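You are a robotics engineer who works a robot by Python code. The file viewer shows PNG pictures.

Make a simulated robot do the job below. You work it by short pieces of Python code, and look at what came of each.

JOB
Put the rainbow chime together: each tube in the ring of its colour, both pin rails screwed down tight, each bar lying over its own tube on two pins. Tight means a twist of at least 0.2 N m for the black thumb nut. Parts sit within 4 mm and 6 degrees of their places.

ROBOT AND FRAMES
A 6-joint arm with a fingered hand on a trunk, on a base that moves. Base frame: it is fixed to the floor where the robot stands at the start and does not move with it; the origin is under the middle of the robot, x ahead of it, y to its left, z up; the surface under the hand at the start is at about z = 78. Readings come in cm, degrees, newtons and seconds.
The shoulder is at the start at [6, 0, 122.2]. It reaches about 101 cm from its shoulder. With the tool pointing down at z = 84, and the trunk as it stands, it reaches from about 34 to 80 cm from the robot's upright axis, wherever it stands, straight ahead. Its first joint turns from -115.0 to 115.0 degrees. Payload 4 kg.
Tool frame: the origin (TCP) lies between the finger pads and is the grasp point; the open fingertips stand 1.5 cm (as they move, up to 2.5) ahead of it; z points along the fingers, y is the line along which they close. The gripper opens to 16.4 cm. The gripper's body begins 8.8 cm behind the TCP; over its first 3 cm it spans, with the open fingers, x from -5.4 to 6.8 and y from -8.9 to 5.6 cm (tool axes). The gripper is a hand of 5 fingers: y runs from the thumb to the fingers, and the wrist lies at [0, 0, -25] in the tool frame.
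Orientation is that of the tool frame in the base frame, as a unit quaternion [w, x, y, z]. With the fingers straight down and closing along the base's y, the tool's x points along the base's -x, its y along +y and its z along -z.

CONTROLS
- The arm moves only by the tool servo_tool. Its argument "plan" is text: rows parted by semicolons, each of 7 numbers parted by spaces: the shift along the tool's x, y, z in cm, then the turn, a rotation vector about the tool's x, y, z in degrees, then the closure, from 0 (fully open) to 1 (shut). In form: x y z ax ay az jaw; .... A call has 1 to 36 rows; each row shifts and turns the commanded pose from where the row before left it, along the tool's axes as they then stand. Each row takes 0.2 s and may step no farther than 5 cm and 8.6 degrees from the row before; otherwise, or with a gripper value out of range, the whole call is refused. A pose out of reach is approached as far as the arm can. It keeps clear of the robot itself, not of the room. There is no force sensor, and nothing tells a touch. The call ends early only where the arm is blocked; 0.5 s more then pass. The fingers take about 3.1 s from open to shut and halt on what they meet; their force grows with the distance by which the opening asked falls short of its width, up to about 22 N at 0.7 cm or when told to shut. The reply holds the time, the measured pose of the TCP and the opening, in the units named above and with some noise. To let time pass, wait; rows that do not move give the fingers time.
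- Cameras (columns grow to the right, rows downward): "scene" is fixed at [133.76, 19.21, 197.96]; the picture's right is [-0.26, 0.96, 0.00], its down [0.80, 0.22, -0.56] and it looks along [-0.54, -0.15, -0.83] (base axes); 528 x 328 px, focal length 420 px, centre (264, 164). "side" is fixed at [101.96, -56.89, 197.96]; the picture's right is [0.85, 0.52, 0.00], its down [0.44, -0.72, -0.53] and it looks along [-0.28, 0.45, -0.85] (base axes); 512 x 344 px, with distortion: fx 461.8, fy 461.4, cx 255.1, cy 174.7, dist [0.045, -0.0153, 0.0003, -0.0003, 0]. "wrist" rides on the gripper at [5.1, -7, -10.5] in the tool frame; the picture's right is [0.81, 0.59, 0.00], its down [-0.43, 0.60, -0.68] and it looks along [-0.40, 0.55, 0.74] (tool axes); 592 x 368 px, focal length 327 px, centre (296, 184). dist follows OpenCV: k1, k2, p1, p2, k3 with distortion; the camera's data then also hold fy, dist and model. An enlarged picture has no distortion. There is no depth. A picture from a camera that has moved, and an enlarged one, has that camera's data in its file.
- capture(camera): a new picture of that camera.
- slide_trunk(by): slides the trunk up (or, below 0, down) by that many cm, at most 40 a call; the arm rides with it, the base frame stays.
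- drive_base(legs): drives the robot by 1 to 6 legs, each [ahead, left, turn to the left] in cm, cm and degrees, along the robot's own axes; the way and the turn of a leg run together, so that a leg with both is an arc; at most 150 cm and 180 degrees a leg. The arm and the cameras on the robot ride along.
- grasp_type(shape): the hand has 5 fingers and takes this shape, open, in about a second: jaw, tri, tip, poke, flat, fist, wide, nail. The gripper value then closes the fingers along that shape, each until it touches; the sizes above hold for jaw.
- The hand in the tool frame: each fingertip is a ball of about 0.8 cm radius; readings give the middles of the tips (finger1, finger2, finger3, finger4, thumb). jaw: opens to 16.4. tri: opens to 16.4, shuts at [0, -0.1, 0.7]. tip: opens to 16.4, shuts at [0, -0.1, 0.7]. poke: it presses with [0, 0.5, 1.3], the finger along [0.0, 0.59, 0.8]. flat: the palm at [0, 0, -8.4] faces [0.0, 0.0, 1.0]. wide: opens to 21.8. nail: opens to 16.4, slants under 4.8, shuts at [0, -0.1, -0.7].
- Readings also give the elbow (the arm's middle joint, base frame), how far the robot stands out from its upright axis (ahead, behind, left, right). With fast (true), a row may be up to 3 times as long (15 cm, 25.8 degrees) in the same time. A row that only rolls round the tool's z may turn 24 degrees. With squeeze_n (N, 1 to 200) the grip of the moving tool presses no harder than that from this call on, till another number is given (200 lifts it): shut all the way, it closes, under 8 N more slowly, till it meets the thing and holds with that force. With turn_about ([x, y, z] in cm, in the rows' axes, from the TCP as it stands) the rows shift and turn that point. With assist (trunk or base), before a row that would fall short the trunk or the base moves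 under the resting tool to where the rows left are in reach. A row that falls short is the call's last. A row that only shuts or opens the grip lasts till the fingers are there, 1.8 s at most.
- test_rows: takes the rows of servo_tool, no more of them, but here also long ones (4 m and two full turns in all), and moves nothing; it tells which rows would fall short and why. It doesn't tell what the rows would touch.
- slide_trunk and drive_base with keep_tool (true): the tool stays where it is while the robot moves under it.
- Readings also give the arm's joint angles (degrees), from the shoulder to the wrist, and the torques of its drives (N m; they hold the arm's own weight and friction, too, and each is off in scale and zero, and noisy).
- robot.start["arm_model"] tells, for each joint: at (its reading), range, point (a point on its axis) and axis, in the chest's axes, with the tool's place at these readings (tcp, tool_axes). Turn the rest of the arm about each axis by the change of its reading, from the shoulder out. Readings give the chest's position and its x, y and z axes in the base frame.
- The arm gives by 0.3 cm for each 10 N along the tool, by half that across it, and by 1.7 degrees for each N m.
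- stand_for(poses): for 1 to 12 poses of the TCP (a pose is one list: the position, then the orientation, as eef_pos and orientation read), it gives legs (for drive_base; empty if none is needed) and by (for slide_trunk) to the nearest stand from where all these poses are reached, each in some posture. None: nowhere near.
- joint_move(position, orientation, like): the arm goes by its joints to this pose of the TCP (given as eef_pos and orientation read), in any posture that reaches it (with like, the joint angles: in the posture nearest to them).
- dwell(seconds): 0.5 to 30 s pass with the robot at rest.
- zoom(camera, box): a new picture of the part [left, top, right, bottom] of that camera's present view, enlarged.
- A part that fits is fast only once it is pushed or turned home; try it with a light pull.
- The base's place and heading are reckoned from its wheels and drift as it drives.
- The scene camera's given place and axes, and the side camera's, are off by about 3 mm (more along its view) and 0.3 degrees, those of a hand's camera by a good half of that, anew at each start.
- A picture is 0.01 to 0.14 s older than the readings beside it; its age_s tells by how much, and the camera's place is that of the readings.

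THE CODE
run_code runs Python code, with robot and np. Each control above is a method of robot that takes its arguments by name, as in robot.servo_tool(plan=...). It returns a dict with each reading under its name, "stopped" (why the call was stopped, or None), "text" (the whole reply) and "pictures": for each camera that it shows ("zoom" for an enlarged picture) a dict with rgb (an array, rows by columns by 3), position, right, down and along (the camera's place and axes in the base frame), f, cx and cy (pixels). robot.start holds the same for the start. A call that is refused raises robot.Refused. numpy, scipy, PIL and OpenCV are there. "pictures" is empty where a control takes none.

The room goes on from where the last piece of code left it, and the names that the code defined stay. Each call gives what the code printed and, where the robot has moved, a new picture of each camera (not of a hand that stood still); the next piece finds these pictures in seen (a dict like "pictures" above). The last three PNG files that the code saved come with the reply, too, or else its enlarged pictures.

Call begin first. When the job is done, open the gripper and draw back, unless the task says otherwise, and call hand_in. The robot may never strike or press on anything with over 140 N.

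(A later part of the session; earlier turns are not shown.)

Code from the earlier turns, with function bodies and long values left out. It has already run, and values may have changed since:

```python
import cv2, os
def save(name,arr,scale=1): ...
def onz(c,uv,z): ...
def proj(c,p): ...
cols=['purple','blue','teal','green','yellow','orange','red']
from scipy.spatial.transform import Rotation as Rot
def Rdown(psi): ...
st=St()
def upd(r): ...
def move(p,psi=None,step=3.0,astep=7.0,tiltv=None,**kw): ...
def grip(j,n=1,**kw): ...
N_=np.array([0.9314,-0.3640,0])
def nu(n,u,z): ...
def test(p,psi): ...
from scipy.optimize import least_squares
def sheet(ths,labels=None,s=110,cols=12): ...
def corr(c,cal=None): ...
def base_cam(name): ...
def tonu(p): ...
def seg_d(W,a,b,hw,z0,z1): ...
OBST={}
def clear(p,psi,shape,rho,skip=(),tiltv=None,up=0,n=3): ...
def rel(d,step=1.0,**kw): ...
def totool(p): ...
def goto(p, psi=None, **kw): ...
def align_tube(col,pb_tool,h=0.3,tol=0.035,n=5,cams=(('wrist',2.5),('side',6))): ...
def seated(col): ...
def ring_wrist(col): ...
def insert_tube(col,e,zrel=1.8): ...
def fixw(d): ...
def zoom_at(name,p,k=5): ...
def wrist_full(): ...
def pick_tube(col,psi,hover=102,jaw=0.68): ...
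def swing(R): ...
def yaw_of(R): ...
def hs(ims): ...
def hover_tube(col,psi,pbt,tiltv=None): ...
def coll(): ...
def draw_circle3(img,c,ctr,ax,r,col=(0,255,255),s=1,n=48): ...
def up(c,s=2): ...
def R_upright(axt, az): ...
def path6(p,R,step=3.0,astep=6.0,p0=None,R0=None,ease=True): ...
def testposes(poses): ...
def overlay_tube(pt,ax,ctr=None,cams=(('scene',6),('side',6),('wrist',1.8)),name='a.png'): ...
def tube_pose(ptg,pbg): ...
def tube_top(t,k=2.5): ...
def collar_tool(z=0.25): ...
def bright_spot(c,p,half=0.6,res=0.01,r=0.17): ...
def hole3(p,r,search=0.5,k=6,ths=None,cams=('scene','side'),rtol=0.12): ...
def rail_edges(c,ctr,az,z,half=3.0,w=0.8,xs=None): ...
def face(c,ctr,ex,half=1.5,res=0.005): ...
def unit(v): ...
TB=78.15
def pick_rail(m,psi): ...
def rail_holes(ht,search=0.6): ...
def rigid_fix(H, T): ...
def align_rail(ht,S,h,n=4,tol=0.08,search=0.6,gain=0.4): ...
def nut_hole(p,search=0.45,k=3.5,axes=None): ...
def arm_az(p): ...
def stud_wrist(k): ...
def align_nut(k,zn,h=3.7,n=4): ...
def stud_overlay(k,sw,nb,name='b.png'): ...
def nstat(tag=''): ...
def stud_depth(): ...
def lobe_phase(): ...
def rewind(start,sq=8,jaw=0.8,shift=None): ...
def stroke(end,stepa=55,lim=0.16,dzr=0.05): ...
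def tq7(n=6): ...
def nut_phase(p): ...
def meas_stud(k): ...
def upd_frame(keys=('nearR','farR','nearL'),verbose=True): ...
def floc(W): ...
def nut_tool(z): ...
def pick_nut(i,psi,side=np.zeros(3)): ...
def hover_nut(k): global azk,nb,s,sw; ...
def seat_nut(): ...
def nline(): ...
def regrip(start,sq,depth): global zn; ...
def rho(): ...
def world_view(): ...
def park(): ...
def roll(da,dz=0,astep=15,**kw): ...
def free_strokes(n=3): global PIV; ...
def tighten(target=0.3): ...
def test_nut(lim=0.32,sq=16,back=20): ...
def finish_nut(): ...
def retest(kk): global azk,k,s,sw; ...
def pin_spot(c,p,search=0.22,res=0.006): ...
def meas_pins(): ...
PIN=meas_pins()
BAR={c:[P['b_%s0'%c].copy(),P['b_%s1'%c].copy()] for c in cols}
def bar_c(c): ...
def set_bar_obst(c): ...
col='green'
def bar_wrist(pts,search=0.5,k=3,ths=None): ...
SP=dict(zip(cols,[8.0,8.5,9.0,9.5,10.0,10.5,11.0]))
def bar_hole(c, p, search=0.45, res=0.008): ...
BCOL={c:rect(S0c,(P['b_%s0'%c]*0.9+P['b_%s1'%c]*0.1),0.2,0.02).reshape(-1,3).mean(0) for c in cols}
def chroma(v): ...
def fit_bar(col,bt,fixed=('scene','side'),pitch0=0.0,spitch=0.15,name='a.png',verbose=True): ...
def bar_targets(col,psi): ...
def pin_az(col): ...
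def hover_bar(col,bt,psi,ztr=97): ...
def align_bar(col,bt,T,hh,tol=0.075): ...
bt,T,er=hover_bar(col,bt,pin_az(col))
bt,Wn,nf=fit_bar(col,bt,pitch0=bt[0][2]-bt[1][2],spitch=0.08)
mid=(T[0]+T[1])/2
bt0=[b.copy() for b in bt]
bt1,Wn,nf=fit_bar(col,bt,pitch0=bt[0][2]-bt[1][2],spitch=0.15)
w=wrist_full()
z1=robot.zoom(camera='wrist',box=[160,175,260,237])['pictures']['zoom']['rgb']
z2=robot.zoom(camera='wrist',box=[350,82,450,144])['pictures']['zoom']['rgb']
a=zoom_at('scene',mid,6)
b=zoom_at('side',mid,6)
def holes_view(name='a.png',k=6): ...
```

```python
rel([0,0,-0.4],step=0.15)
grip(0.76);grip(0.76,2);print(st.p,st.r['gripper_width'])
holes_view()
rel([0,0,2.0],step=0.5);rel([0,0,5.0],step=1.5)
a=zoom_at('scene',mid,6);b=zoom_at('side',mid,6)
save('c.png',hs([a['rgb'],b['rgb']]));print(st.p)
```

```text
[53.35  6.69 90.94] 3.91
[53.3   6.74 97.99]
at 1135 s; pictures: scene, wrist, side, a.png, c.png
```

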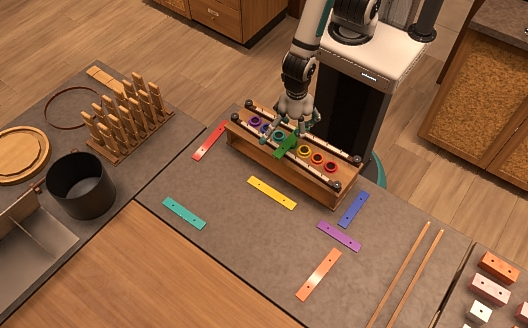

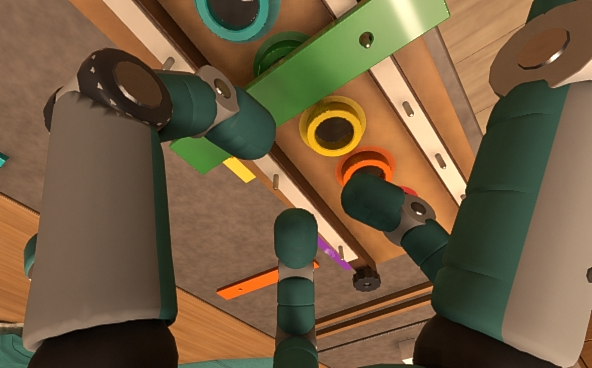

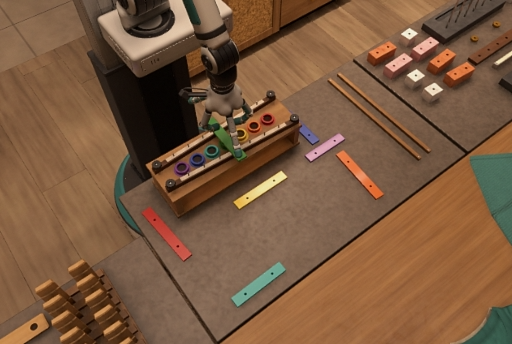

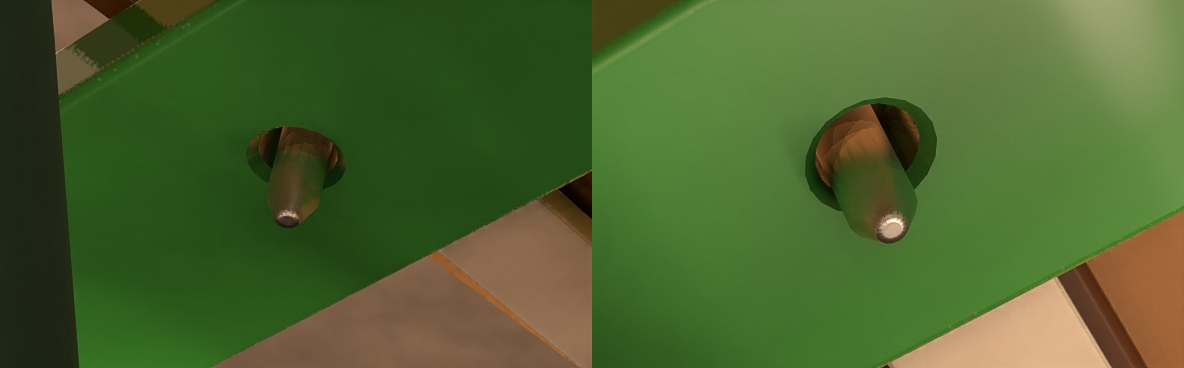

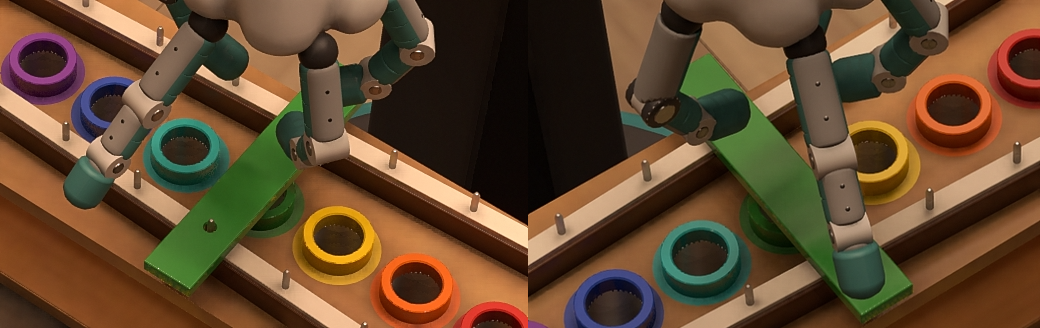

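```python
for c in cols: print(c,SP[c],np.round(np.linalg.norm(PIN['near',c]-PIN['far',c]),2),tonu(PIN['near',c]),tonu(PIN['far',c]))
print(list(OBST.keys()))
col='teal';cen,az=bar_c(col);print(cen,az,arm_az(cen))
psi=-110.6
print(clear(np.r_[cen[:2],TB+0.1],psi,'nail',2.85,skip=('b_teal',),up=12))
print(test(np.r_[cen[:2],TB+4],psi))
```

```text
purple 8.0 7.94 [42.92 10.36 91.94] [50.86 10.18 91.97]
blue 8.5 8.43 [42.76 15.36 91.94] [51.19 15.17 91.97]
teal 9.0 8.92 [42.6  20.36 91.95] [51.52 20.16 91.97]
green 9.5 9.41 [42.44 25.36 91.95] [51.85 25.15 91.97]
yellow 10.0 9.9 [42.29 30.36 91.95] [52.18 30.14 91.97]
orange 10.5 10.39 [42.13 35.36 91.96] [52.51 35.14 91.97]
red 11.0 10.88 [41.97 40.35 91.96] [52.84 40.13 91.97]
['top', 'plate', 'endR', 'endL', 'studfarR', 'studfarL', 'studnearR', 'studnearL', 'b_purple', 'b_blue', 'b_teal', 't_green', 'b_yellow', 'b_orange', 'b_red', 'railA', 'railB', 't_yellow', 't_orange', 't_teal', 't_blue', 't_purple', 't_red', 'pin_near_purple', 'pin_near_blue', 'pin_near_teal', 'pin_near_green', 'pin_near_yellow', 'pin_near_orange', 'pin_near_red', 'pin_far_purple', 'pin_far_blue', 'pin_far_teal', 'pin_far_green', 'pin_far_yellow', 'pin_far_orange', 'pin_far_red']
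[ 81.3  -21.58  78.84] 69.3579919490863 -32.991934742661506
[(13.16, 'b_red', 'f42'), (15.33, 'b_yellow', 'cam'), (19.02, 'top', 'cam')]
every row is in reach | fingertips at the last pose, as now bent (base frame): [[81.7, -9.8, 83.2], [83.8, -20.8, 82.8], [82.6, -23.9, 82.9], [73.8, -30.9, 83.3], [78.6, -20.6, 82.9]]
at 1135 s; pictures: scene, wrist, side
```

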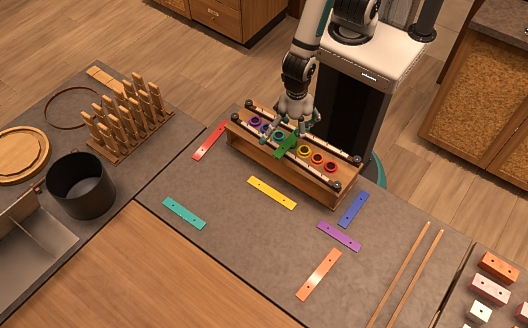

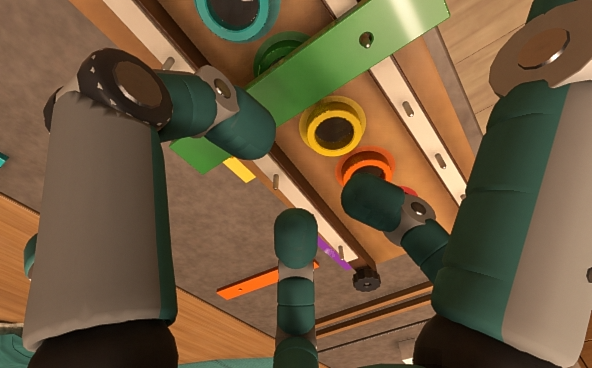

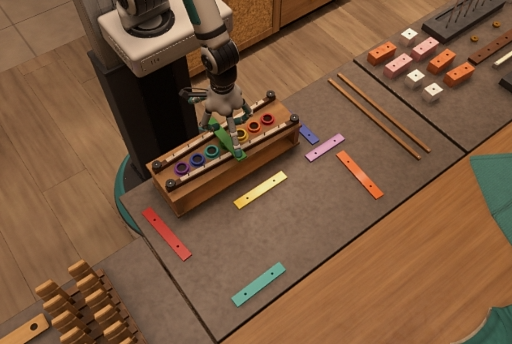

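```python
FELT=90.55
def set_placed(c):
    a,b=PIN['near',c],PIN['far',c];m=(a+b)/2
    OBST['p_'+c]=lambda W,a=m+(a-m)*1.83,b=m+(b-m)*1.83:seg_d(W,a,b,1.5,FELT,FELT+0.8)
set_placed('green')
def over_bar(col,psi,off=0.0,h=4.0,ztr=98,jaw=0.75):
    cen,az=bar_c(col);R=Rdown(psi);tp=np.r_[cen[:2],TB+h]+0.22*R[:,1]+off*R[:,0]
    if st.cp[2]<ztr-0.3: move(np.r_[st.cp[:2],ztr],step=2)
    if abs(st.jaw-jaw)>1e-3: grip(jaw)
    move(np.r_[tp[:2],ztr],psi,step=3.5);goto(tp,psi,step=2);upd(robot.dwell(seconds=0.5))
    return check_bar(col)
def check_bar(col):
    ths=[];lb=[];out=[]
    for p in BAR[col]:
        q=np.r_[p[:2],TB+0.8];c=zoom_at('wrist',q,3);d=bar_hole(c,q,0.5);ths.append(d['th']);lb.append('%.2f'%d['q']);out.append(d['p'])
        print(' hole',d['p']-q,'q %.2f'%d['q'])
    print(' spacing',np.linalg.norm(out[0]-out[1]),SP[col],'w',st.r['gripper_width'],st.p)
    save('a.png',sheet(ths,lb,200,6));return out
hh=over_bar('teal',psi)
```

```text
hole [0.09 0.03 0.  ] q 1.54
 hole [0.09 0.01 0.  ] q 1.44
 spacing 8.982077475497183 9.0 w 4.05 [ 81.55 -21.5   82.01]
at 1142 s; pictures: scene, wrist, side, a.png
```

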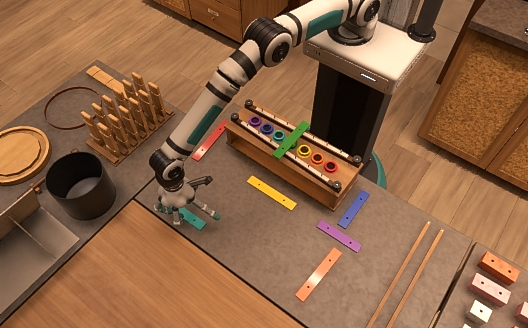

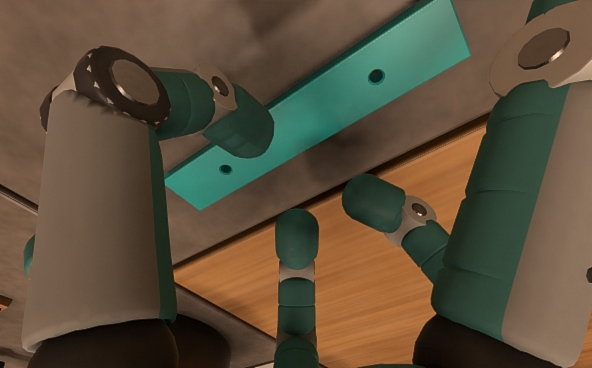

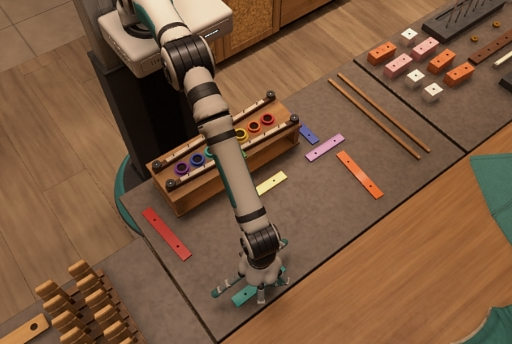

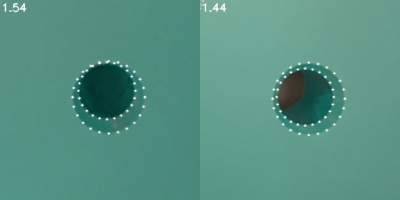

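```python
def tips_tool():
    r=st.r;k=[x for x in r if 'finger' in x and 'tip' in x]
    return k
def take_bar(col,psi,hh,off=0.0,zt=0.05,lift=3.2):
    cen=(hh[0]+hh[1])/2;R=Rdown(psi);tp=np.r_[cen[:2],TB+zt]+0.22*R[:,1]+off*R[:,0]
    goto(tp+[0,0,1.3],psi,step=1.0);upd(robot.dwell(seconds=0.5));b=st.cp-st.p
    move(tp+b,psi,step=0.4);print('down',st.p-tp,'bias',b,st.cp-st.p)
    grip(1.0,squeeze_n=5);grip(1.0);print('shut',st.r['gripper_width'],st.p-tp)
    rel([0,0,lift],step=0.8);print('lifted',st.r['gripper_width'])
    bt=[np.array([-SP[col]/2-off,-0.2,-0.7]),np.array([SP[col]/2-off,-0.3,-0.7])]
    bt,Wn,nf=fit_bar(col,bt);return bt
bt=take_bar('teal',psi,hh)
print({k:v for k,v in st.r.items() if k not in('pictures','text')})
```

```text
down [ 0.12  0.04 -0.13] bias [ 0.29  0.01 -0.01] [ 0.18 -0.03  0.12]
shut 3.13 [ 0.18 -0.04  0.02]
lifted 3.12
  bar in tool [-4.55 -0.27 -0.6 ] [ 4.45 -0.29 -0.89] dp [-0.04 -0.08 -0.03] cost 1.6 nfix 2
{'stopped': None, 'time': 1148.6, 'eef_pos': [81.68, -21.46, 81.28], 'orientation': [0.001, 0.821, 0.571, 0.001], 'gripper_width': 3.12, 'shape': 'nail', 'fingertips': [[9.39, -3.03, 0.35], [1.31, 1.85, -0.8], [-1.31, 1.95, -0.84], [-9.76, -3.27, 0.09], [-0.04, -2.36, -0.65]], 'joint angles': [11.6, 77.3, 0.0, 47.3, 0.2, 55.2, -12.5], 'joint torques': [-0.34, -20.56, 0.03, -10.63, -0.01, 0.16, -0.03], 'elbow': [51.46, -2.53, 126.11], "joints allow a turn about the tool's z of": [180.0, -160.0], 'trunk travel left (down, up)': [-75.0, 24.0], 'robot x, y, heading': [16.6, 19.19, -21.2], 'stands out': [82.5, 32.5, 31.6, 30.8], 'chest position': [16.61, 18.96, 122.26], 'chest axes': [[0.9322, -0.362, -0.0025], [0.362, 0.9322, -0.0002], [0.0024, -0.0007, 1.0]]}
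at 1149 s; pictures: scene, wrist, side, a.png
```

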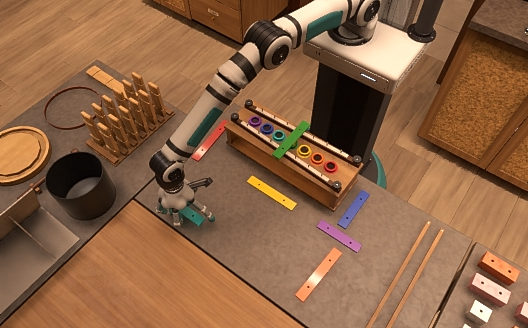

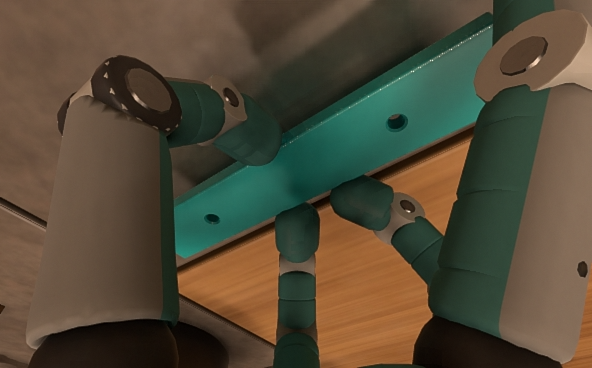

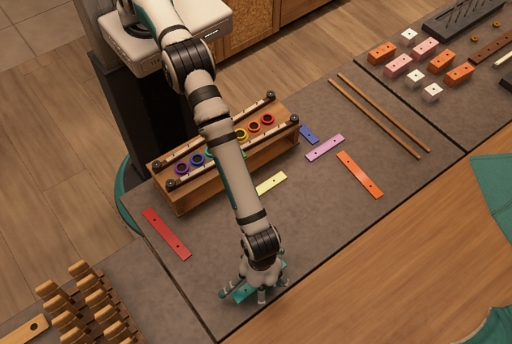

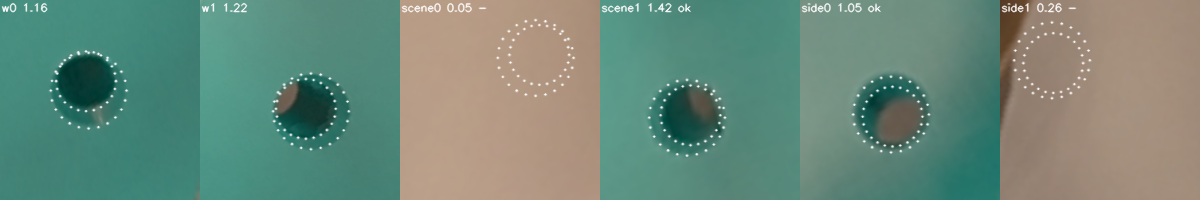

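```python
OBST.pop('b_teal');col='teal'
print(pin_az(col))
bt,T,er=hover_bar(col,bt,pin_az(col))
print(st.r['fingertips'],st.r['time'])
```

```text
-22.582725378647392
  bar in tool [-4.47 -0.35 -0.67] [ 4.52 -0.48 -0.95] dp [ 0.06 -0.03 -0.04] cost 0.2 nfix 1
err [-0.17 -0.09  1.04] [-0.28 -0.17  1.38] 3.07
  bar in tool [-4.53 -0.3  -0.61] [ 4.46 -0.57 -0.9 ] dp [-0.02 -0.1   0.03] cost 0.3 nfix 1
err [ 0.05 -0.06  0.86] [-0.08 -0.17  0.94] 3.07
  bar in tool [-4.49 -0.35 -0.66] [ 4.51 -0.48 -0.94] dp [ 0.04 -0.04 -0.02] cost 0.1 nfix 1
err [ 0.03 -0.04  0.29] [-0.    0.09  0.33] 3.07
  bar in tool [-4.48 -0.33 -0.65] [ 4.51 -0.48 -0.94] dp [ 0.   -0.07  0.01] cost 0.2 nfix 1
err [ 0.09 -0.01  0.37] [0.03 0.05 0.4 ] 3.07
  bar in tool [-4.48 -0.34 -0.66] [ 4.51 -0.47 -0.94] dp [ 0.07 -0.03 -0.04] cost 0.3 nfix 1
err [-0.   -0.02  0.18] [-0.07  0.05  0.21] 3.07
[[9.39, -3.03, 0.35], [1.44, 1.92, -0.7], [-1.42, 1.77, -0.84], [-9.76, -3.27, 0.09], [-0.04, -2.36, -0.65]] 1160.8
at 1161 s; pictures: scene, wrist, side, a.png
```

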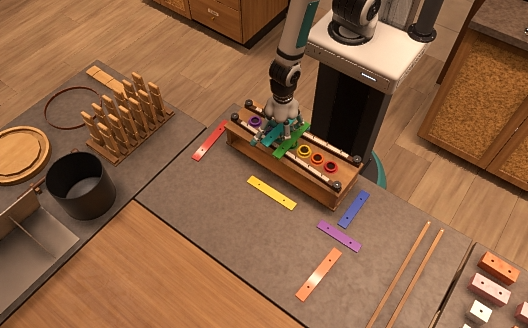

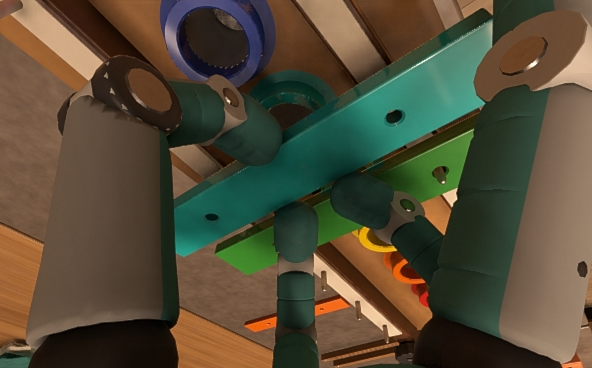

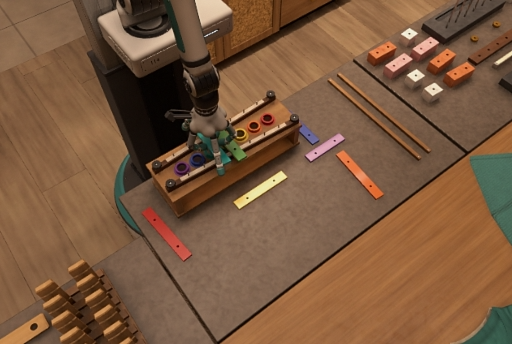

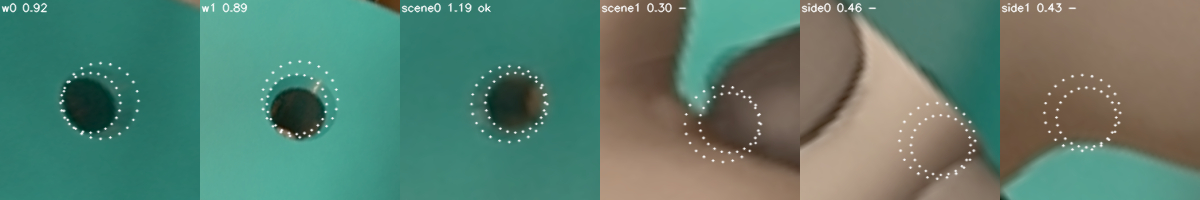

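```python
def holes_hand(name='a.png',k=6):
    ims=[];out=[]
    for b in bt:
        p=st.p+st.R@b;c=zoom_at('wrist',p,k);d=bar_hole(c,p);out.append(st.R.T@(d['p']-p));ims.append(c['rgb'])
    save(name,hs(ims));print('shift in hand',out[0],out[1],'w',st.r['gripper_width'],'bottom over felt',[round((st.p+st.R@b)[2]-0.8-FELT,2) for b in bt])
rel([0,0,-0.65],step=0.15);holes_hand()
```

```text
shift in hand [ 0.31 -0.23 -0.01] [ 0.02 -0.33 -0.  ] w 2.99 bottom over felt [np.float64(1.13), np.float64(1.14)]
at 1162 s; pictures: scene, wrist, side, a.png
```

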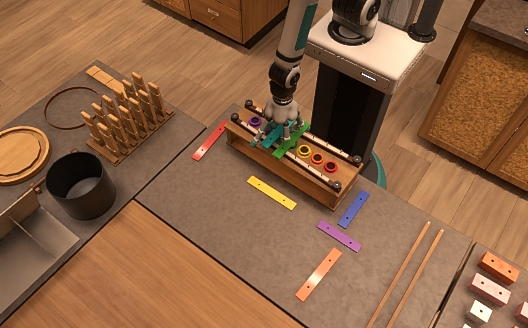

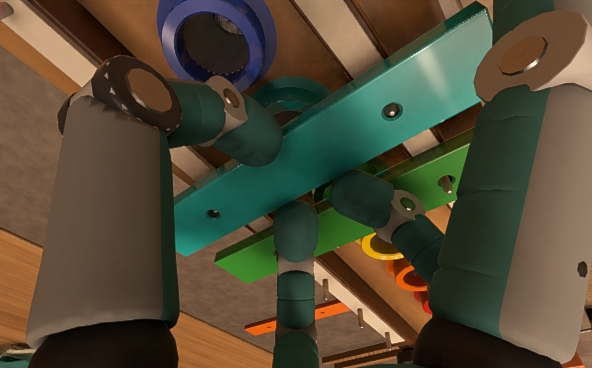

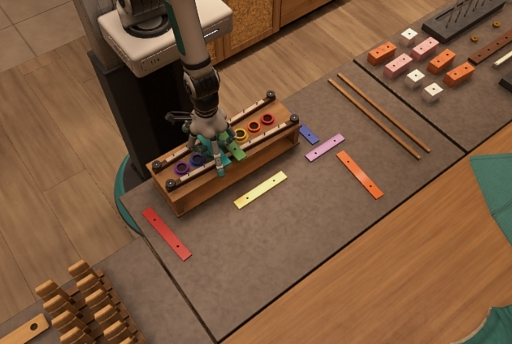

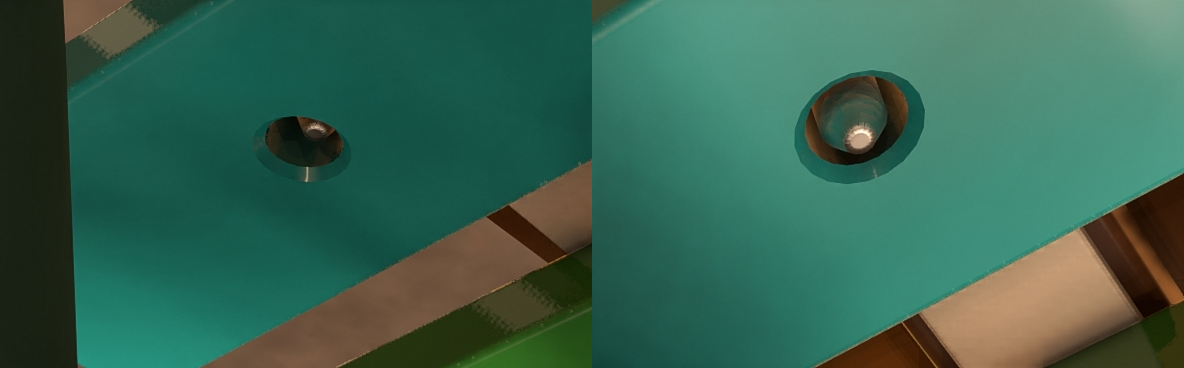

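```python
def release_bar(col,dz,jaw=0.76):
    rel([0,0,-dz],step=0.15)
    grip(jaw);grip(jaw,2);print(st.p,st.r['gripper_width'])
    holes_view()
    rel([0,0,2.0],step=0.5);move(np.r_[st.cp[:2],98.5],step=1.5,tiltv=None)
    set_placed(col);mid=(T[0]+T[1])/2
    a=zoom_at('scene',mid,6);b=zoom_at('side',mid,6)
    save('c.png',hs([a['rgb'],b['rgb']]));print(st.p)
release_bar('teal',0.4)
```

```text
[51.46  2.09 91.32] 3.88
[51.46  2.14 98.52]
at 1169 s; pictures: scene, wrist, side, a.png, c.png
```

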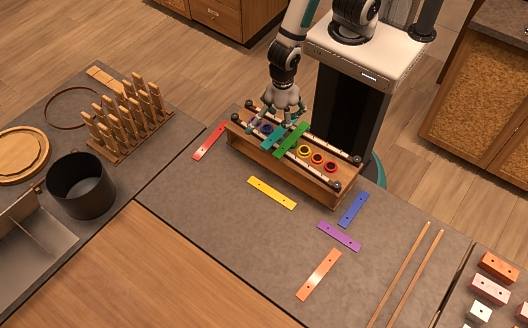

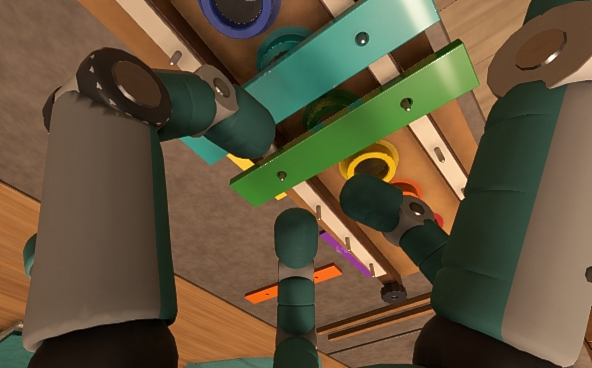

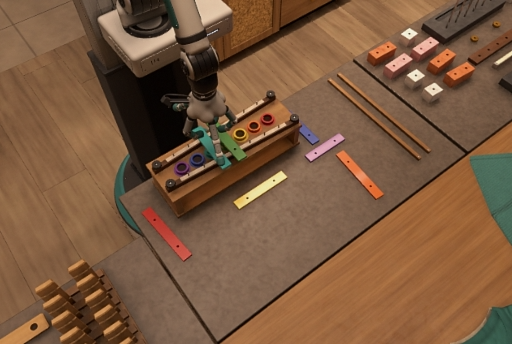

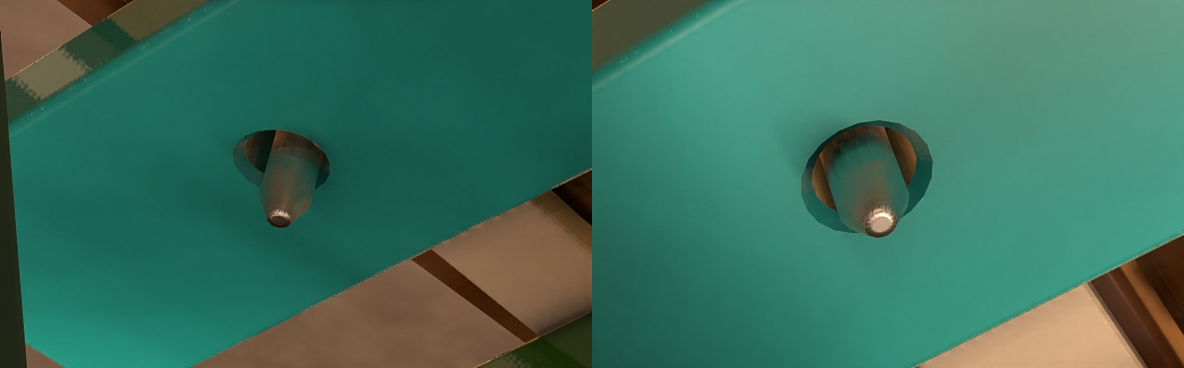

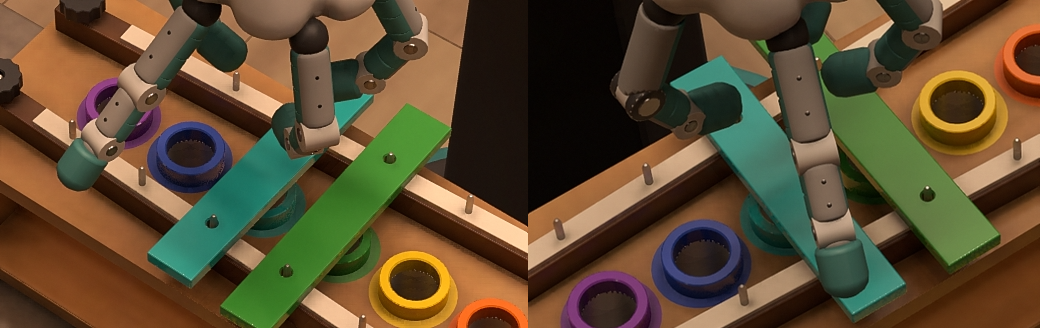

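```python
cen,az=bar_c('yellow');print(tonu(cen),az,arm_az(cen))
for ps in (62,az-180):
    print(ps,clear(np.r_[cen[:2],TB+0.1],ps,'nail',2.85,skip=('b_yellow',),up=12))
    for dn in (3,5,7,8): print(' ',dn,clear(np.r_[cen[:2],TB+0.1]+dn*N_,ps,'nail',2.85,skip=('b_yellow',),up=12))
ps=62;R=Rdown(ps);print(R)
for gap in (0.6,0.9,1.2):
    tp=np.r_[cen[:2],TB+1.65]+R[:,1]*(1.5+0.8+gap+0.6-7.3)
    print(gap,tonu(tp),clear(tp,ps,'tri',9.0,up=20,n=4))
print(test(tp,ps))
sc=corr(base_cam('scene'))
for uv in [(428,222),(372,322),(442,230),(392,325)]: print(tonu(onz(sc,np.array(uv,float),TB+0.5)))
```

```text
[60.98 27.43 78.84] 68.58559839801904 -16.798339474037878
62 [(-1.16, 'p_green', 'f21'), (-0.52, 'top', 'f20'), (0.84, 'plate', 'f21')]
  3 [(1.55, 'p_green', 'f20'), (2.48, 'top', 'f20'), (3.03, 'p_teal', 'f20')]
  5 [(3.55, 'p_green', 'f20'), (4.48, 'top', 'f20'), (4.69, 'p_teal', 'f20')]
  7 [(5.55, 'p_green', 'f20'), (6.48, 'top', 'f20'), (6.52, 'p_teal', 'f20')]
  8 [(6.55, 'p_green', 'f20'), (7.46, 'p_teal', 'f20'), (7.48, 'top', 'f20')]
-111.41440160198096 [(-1.81, 'railB', 'cam'), (-1.18, 'top', 'th0'), (-0.24, 'p_green', 'palm')]
  3 [(-0.31, 'top', 'cam'), (0.88, 'p_green', 'th0'), (1.19, 'railB', 'cam')]
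  5 [(1.47, 'top', 'cam'), (2.76, 'p_green', 'th0'), (3.18, 'railB', 'cam')]
  7 [(3.41, 'top', 'cam'), (4.73, 'p_green', 'th0'), (5.18, 'railB', 'cam')]
  8 [(4.39, 'top', 'cam'), (5.72, 'p_green', 'th0'), (6.18, 'railB', 'cam')]
[[-0.47 -0.88  0.  ]
 [-0.88  0.47  0.  ]
 [ 0.    0.   -1.  ]]
0.6 [64.75 26.99 79.8 ] [(0.51, 'b_yellow', 'f32'), (0.54, 'p_green', 'f21'), (0.92, 'p_teal', 'f21'), (1.11, 'top', 'f21')]
0.9 [64.45 27.03 79.8 ] [(0.3, 'p_green', 'f21'), (0.69, 'p_teal', 'f21'), (0.81, 'b_yellow', 'f32'), (0.81, 'top', 'f21')]
1.2 [64.15 27.06 79.8 ] [(0.09, 'p_green', 'f21'), (0.49, 'p_teal', 'f21'), (0.51, 'top', 'f21'), (0.67, 'plate', 'f22')]
every row is in reach | fingertips at the last pose, as now bent (base frame): [[67.4, -9.6, 80.7], [66.7, 1.5, 80.5], [68.2, 4.3, 80.5], [78.0, 10.1, 80.9], [71.9, 0.5, 80.5]]
[40.31 73.07 78.65]
[77.53 73.44 78.65]
[40.27 77.7  78.65]
[74.98 78.2  78.65]
at 1169 s; pictures: scene, wrist, side
```

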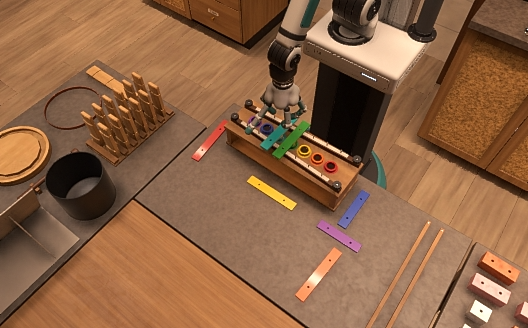

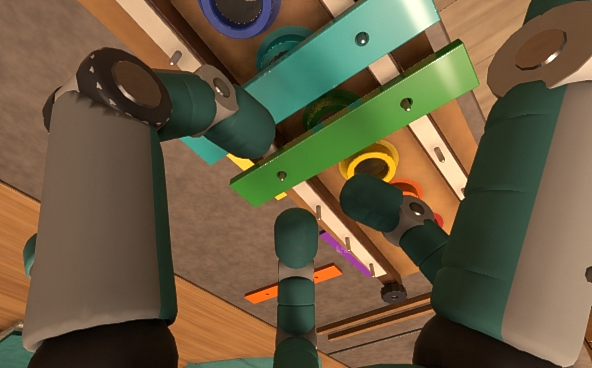

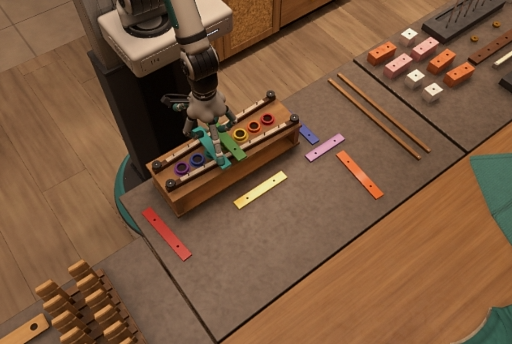

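```python
ps=63;R=Rdown(ps)
tp=nu(64.3,27.1,TB+1.68)
for p,up in((tp+3*N_+[0,0,1.3],20),(tp+1.5*N_+[0,0,1.3],0),(tp+[0,0,1.3],0),(tp,0)):
    print(tonu(p),clear(p,ps,'tri',9.0,up=up,n=4))
print(test(tp+9*N_,ps))
move(np.r_[(tp+3*N_)[:2],99],ps,step=3);grip(0.0);grip(0.0)
goto(tp+3*N_+[0,0,1.3],ps,step=1.5);upd(robot.dwell(seconds=0.5))
print(tonu(st.p),st.r['fingertips'],st.r['joint angles'])
def tipsW(): return [st.p+st.R@np.array(t) for t in st.r['fingertips']]
for t in tipsW(): print(tonu(t))
```

```text
[67.3  27.1  81.13] [(0.63, 'b_yellow', 'f22'), (2.94, 'p_green', 'f21'), (3.38, 'p_teal', 'f21'), (3.74, 'top', 'f21')]
[65.8  27.1  81.13] [(0.68, 'b_yellow', 'f32'), (2.59, 'plate', 'f22'), (3.2, 'top', 'f20'), (4.45, 'p_green', 'f20')]
[64.3  27.1  81.13] [(1.23, 'plate', 'f22'), (1.56, 'b_yellow', 'f32'), (2.04, 'top', 'f20'), (2.97, 'p_green', 'palm')]
[64.3  27.1  79.83] [(0.9, 'plate', 'f22'), (1.07, 'b_yellow', 'f32'), (2.82, 'top', 'f20'), (2.97, 'p_green', 'palm')]
every row is in reach | fingertips at the last pose, as now bent (base frame): [[76.1, -13.0, 80.7], [75.3, -1.9, 80.5], [76.7, 1.0, 80.5], [86.4, 7.0, 80.9], [80.4, -2.7, 80.5]]
[67.35 26.73 81.24] [[11.1, -3.6, -0.87], [5.3, 7.28, 0.7], [-5.29, 7.32, 0.71], [-11.33, -3.7, -1.13], [0.01, -8.98, 0.65]] [-3.0, 53.3, 0.0, 98.7, 0.8, 27.9, -172.2]
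[69.88 15.33 82.06]
[59.6  22.15 80.51]
[60.57 32.7  80.55]
[72.11 37.65 82.42]
[76.29 25.87 80.59]
at 1178 s; pictures: scene, wrist, side
```

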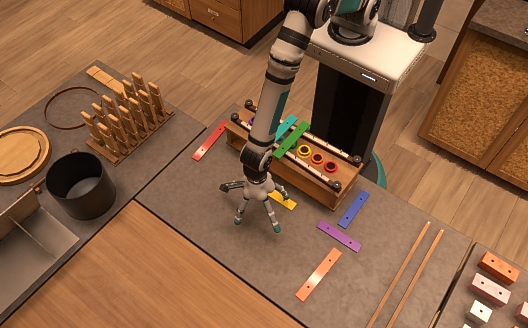

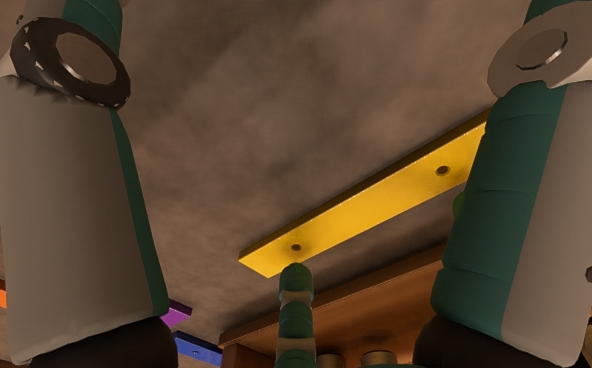

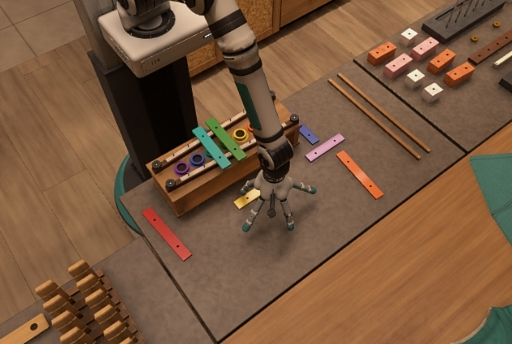

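```python
ps=62.3
goto(nu(64.5,27.0,TB+3.0),ps,step=0.8);upd(robot.dwell(seconds=0.5))
for t in tipsW(): print(tonu(t))
f2,f3=[tonu(t) for t in tipsW()[1:3]]
assert f2[0]>56.2 and f3[0]<58.35
goto(nu(64.5,27.0,TB+1.68),ps,step=0.4);upd(robot.dwell(seconds=0.5))
for t in tipsW(): print(tonu(t))
w=wrist_full();save('b.png',w['rgb'])
move(st.cp+9.5*N_,ps,step=0.6)
for t in tipsW(): print(tonu(t))
```

```text
[66.82 15.78 81.99]
[56.65 22.76 80.47]
[57.79 33.29 80.5 ]
[69.42 38.06 82.33]
[73.4  26.21 80.5 ]
[66.93 15.45 80.61]
[56.76 22.43 79.11]
[57.9  32.96 79.16]
[69.53 37.72 80.98]
[73.51 25.88 79.12]
[76.43 15.52 80.62]
[66.25 22.5  79.12]
[67.39 33.03 79.17]
[79.02 37.8  80.99]
[83.   25.95 79.13]
at 1186 s; pictures: scene, wrist, side, b.png
```

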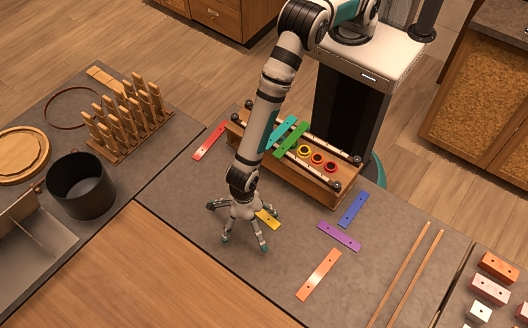

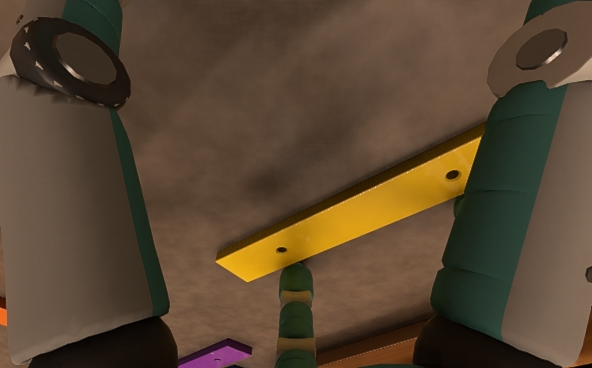

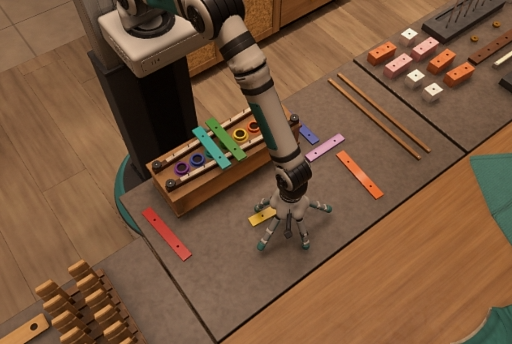

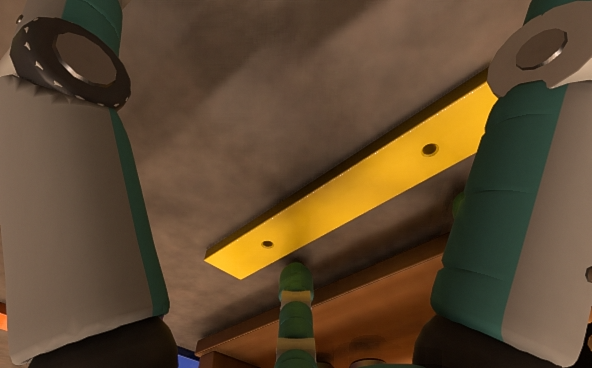

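```python
w=wrist_full()
g=[onz(w,np.array(uv,float),TB+0.8) for uv in((281,249),(453,175))]
BAR['yellow']=g;hh=check_bar('yellow');BAR['yellow']=[h-[0,0,0.08] for h in hh];set_bar_obst('yellow')
cen,az=bar_c('yellow');print(tonu(cen),az)
rel(-0.6*N_,step=0.3);move(np.r_[st.cp[:2],98],step=2)
psi=az if az<0 else az-180
print(psi,clear(np.r_[cen[:2],TB+0.1],psi,'nail',2.85,skip=('b_yellow',),up=20))
hh=over_bar('yellow',psi)
```

```text
hole [-0.12  0.15  0.  ] q 1.39
 hole [-0.04  0.05  0.  ] q 1.58
 spacing 9.963978875129236 10.0 w 16.3 [78.77 -1.78 79.8 ]
[68.91 27.37 78.87] -117.6774451072874
-117.6774451072874 [(4.96, 'top', 'cam'), (5.81, 'p_green', 'th0'), (6.72, 'railB', 'cam')]
 hole [0.   0.11 0.  ] q 1.69
 hole [0.   0.13 0.  ] q 1.61
 spacing 9.942731287548892 10.0 w 4.04 [74.34  0.28 82.17]
at 1203 s; pictures: scene, wrist, side, a.png
```

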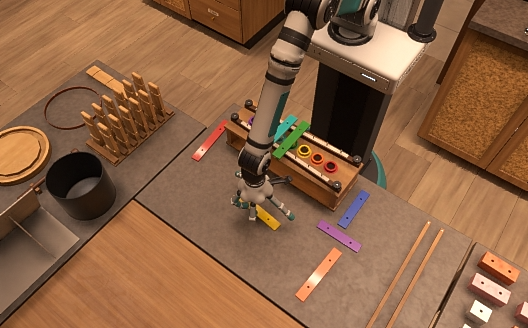

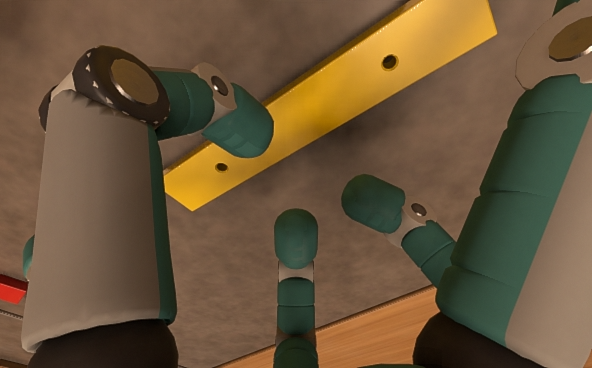

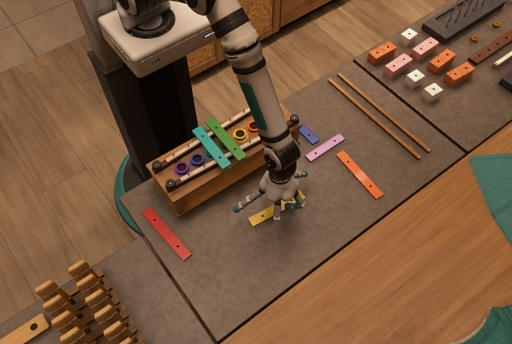

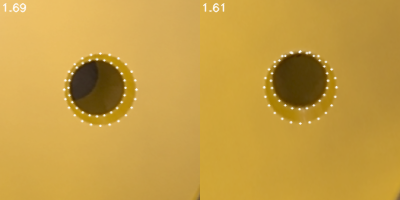

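```python
col='yellow'
bt=take_bar(col,psi,hh);print(st.r['fingertips'])
pm=(PIN['near',col]+PIN['far',col])/2
print(clear(np.r_[pm[:2],91.3],pin_az(col)-180,'nail',2.85,skip=('b_yellow',),up=8,n=4))
```

```text
down [-0.13 -0.18 -0.09] bias [ 0.34 -0.16 -0.12] [ 0.48  0.02 -0.03]
shut 3.13 [-0.08 -0.08 -0.18]
lifted 3.12
  bar in tool [-4.91 -0.26 -0.89] [ 5.1  -0.27 -0.8 ] dp [ 0.02 -0.   -0.11] cost 0.6 nfix 2
[[9.99, -3.26, 0.05], [1.28, 1.87, -0.83], [-1.33, 1.89, -0.81], [-10.08, -3.21, 0.02], [0.02, -2.38, -0.87]]
[(0.19, 'p_green', 'f32'), (1.02, 'pin_near_green', 'f31'), (1.05, 'pin_far_green', 'f21'), (1.34, 'railB', 'f21')]
at 1209 s; pictures: scene, wrist, side, a.png
```

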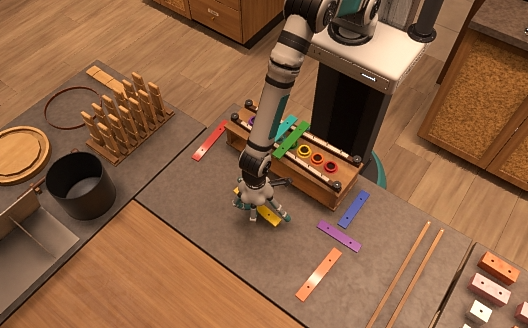

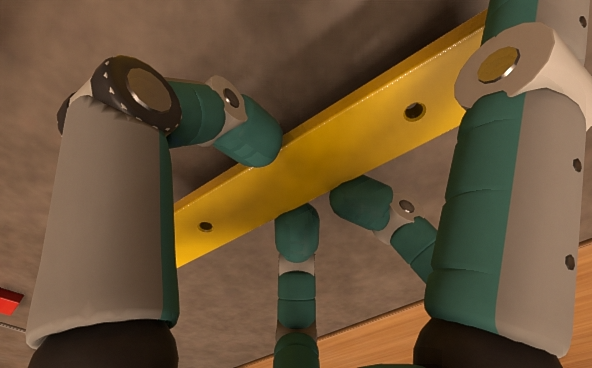

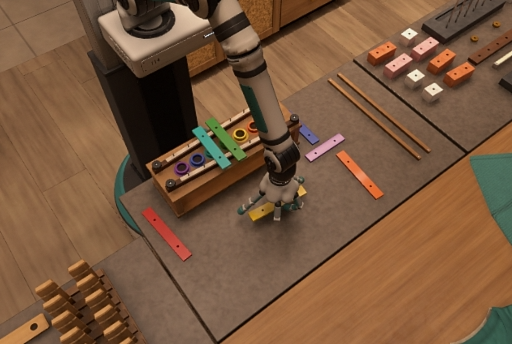

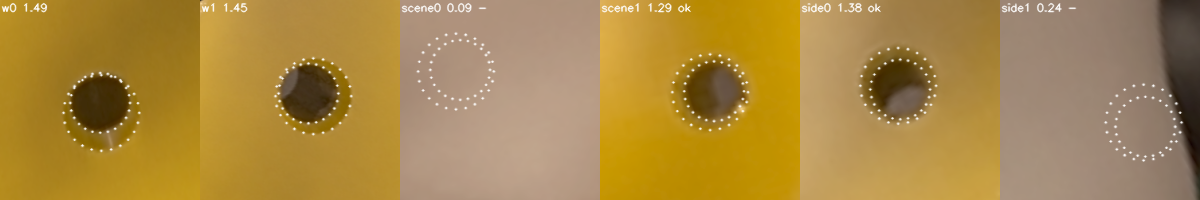

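```python
OBST.pop('b_yellow')
bt,T,er=hover_bar(col,bt,pin_az(col)-180)
print(st.r['fingertips'],st.r['time'])
```

```text
bar in tool [-4.92 -0.26 -0.81] [ 5.08 -0.36 -0.71] dp [ 0.02 -0.13 -0.18] cost 5.0 nfix 3
err [-0.18 -0.23  0.91] [-0.02 -0.11  0.84] 3.11
  bar in tool [-4.92 -0.26 -0.81] [ 5.08 -0.32 -0.65] dp [ 0.08 -0.12 -0.09] cost 4.9 nfix 2
err [-0.    0.06  0.87] [ 0.07 -0.03  0.78] 3.11
  bar in tool [-4.92 -0.27 -0.81] [ 5.08 -0.31 -0.65] dp [ 0.13 -0.01 -0.02] cost 3.6 nfix 2
err [-0.05  0.07  0.53] [ 0.03 -0.01  0.44] 3.11
  bar in tool [-4.92 -0.26 -0.8 ] [ 5.08 -0.41 -0.79] dp [-0.05 -0.29 -0.03] cost 4.6 nfix 2
err [-0.11 -0.21  0.34] [ 0.05 -0.12  0.39] 3.11
  bar in tool [-4.93 -0.26 -0.79] [ 5.08 -0.42 -0.78] dp [-0.06 -0.23 -0.26] cost 10.4 nfix 3
err [-0.16 -0.05  0.18] [-0.02 -0.01  0.2 ] 3.11
[[9.99, -3.26, 0.05], [1.37, 1.89, -0.76], [-1.41, 1.93, -0.65], [-10.08, -3.21, 0.02], [0.02, -2.38, -0.87]] 1220.3
at 1220 s; pictures: scene, wrist, side, a.png
```

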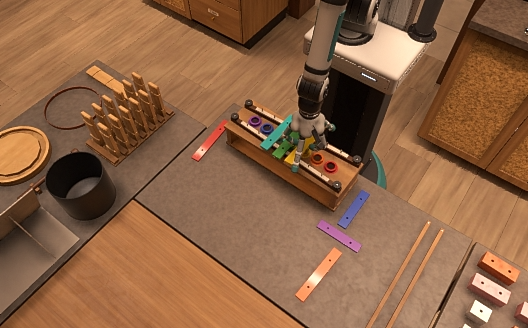

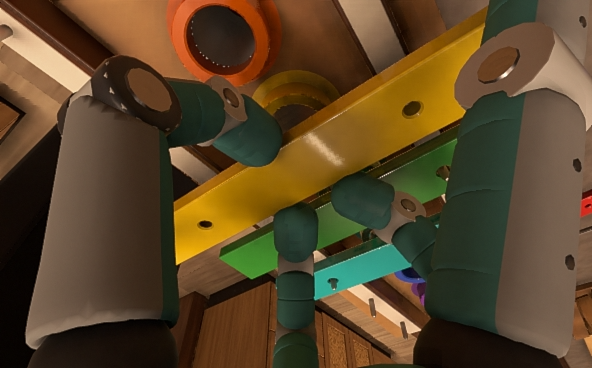

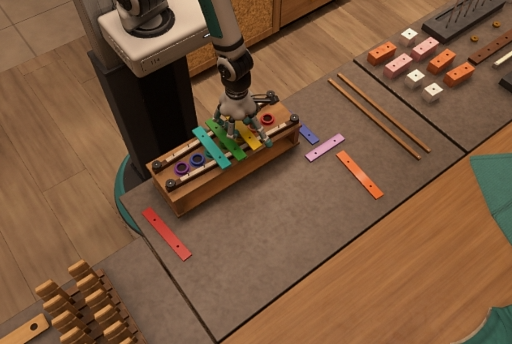

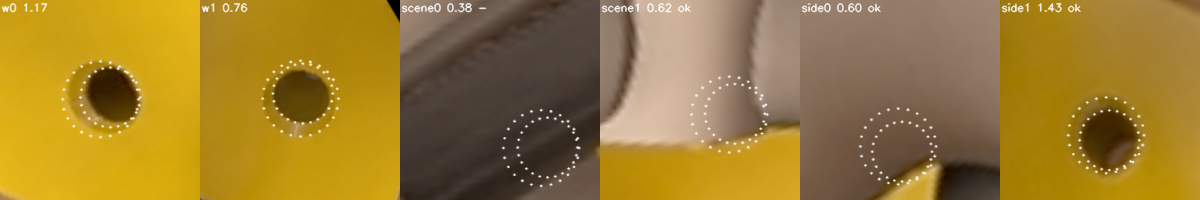

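```python
def fit_bar(col,bt,fixed=('scene','side'),pitch0=0.0,spitch=0.15,name='a.png',verbose=True,qmin=0.85):
    cw=zoom_at('wrist',st.p+st.R@((bt[0]+bt[1])/2+[0.8,0,0]),1.9)
    W=[st.p+st.R@b for b in bt];obs=[];ths=[];lb=[]
    for i in(0,1):
        d=bar_hole(cw,W[i]);obs.append((cw,i,d['uv'],True));ths.append(d['th']);lb.append('w%d %.2f'%(i,d['q']))
    for nm in fixed:
        c=zoom_at(nm,(W[0]+W[1])/2,6)
        for i in(0,1):
            d=bar_hole(c,W[i]);ok=d['q']>qmin and np.linalg.norm(chroma(d['col'])-chroma(BCOL[col]))<0.22
            ths.append(d['th']);lb.append('%s%d %.2f %s'%(nm,i,d['q'],'ok' if ok else '-'))
            if ok: obs.append((c,i,d['uv'],False))
    def rs(x):
        h=x[:6].reshape(2,3);dp=x[6:9];Q=Rot.from_rotvec(x[9:12],degrees=True).as_matrix();out=[]
        for c,i,uv,w in obs:
            p=st.p+st.R@h[i] if w else st.p+dp+Q@st.R@h[i]
            out+=list((proj(c,p)-uv)/c['f']*np.linalg.norm(p-c['position'])/(0.012 if w else 0.025))
        out+=[(np.linalg.norm(h[0]-h[1])-SP[col])/0.015,(h[0,2]-h[1,2]-pitch0)/spitch]+list(dp/0.12)+list(x[9:12]/0.2)
        return np.array(out)
    so=least_squares(rs,np.r_[bt[0],bt[1],np.zeros(6)],loss='soft_l1');x=so.x;h=x[:6].reshape(2,3)
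    Q=Rot.from_rotvec(x[9:12],degrees=True).as_matrix();Wn=[st.p+x[6:9]+Q@st.R@b for b in h]
    if verbose: print('  bar in tool',h[0],h[1],'dp',x[6:9],'cost %.1f'%so.cost,'nfix',len(obs)-2)
    save(name,sheet(ths,lb,200,6))
    return [h[0],h[1]],Wn,len(obs)-2
for p0 in (-0.1,):
  for k in range(2):
    upd(robot.dwell(seconds=0.5))
    b2,Wn,nf=fit_bar(col,bt,pitch0=p0,spitch=0.08);print([w-t-[0,0,0.8] for w,t in zip(Wn,T)])
holes_view('b.png')
# check with the green bar's pin, seen by the wrist camera
p=PIN['far','green'];c=zoom_at('wrist',p,6);im=c['rgb'].copy();uv=proj(c,p);cv2.circle(im,(int(uv[0]),int(uv[1])),3,(255,0,0),-1)
p=PIN['near','teal'];c=zoom_at('wrist',p,6);im2=c['rgb'].copy();uv=proj(c,p);cv2.circle(im2,(int(uv[0]),int(uv[1])),3,(255,0,0),-1)
save('c.png',hs([im,im2]))
```

```text
bar in tool [-4.91 -0.28 -0.82] [ 5.09 -0.28 -0.68] dp [-0.03 -0.09 -0.03] cost 0.5 nfix 1
[array([-0.09,  0.11,  0.43]), array([-0.04, -0.03,  0.33])]
  bar in tool [-4.91 -0.28 -0.82] [ 5.09 -0.28 -0.68] dp [-0.03 -0.09 -0.03] cost 0.5 nfix 1
[array([-0.1 ,  0.11,  0.43]), array([-0.05, -0.03,  0.33])]
at 1221 s; pictures: scene, wrist, side, a.png, b.png, c.png
```

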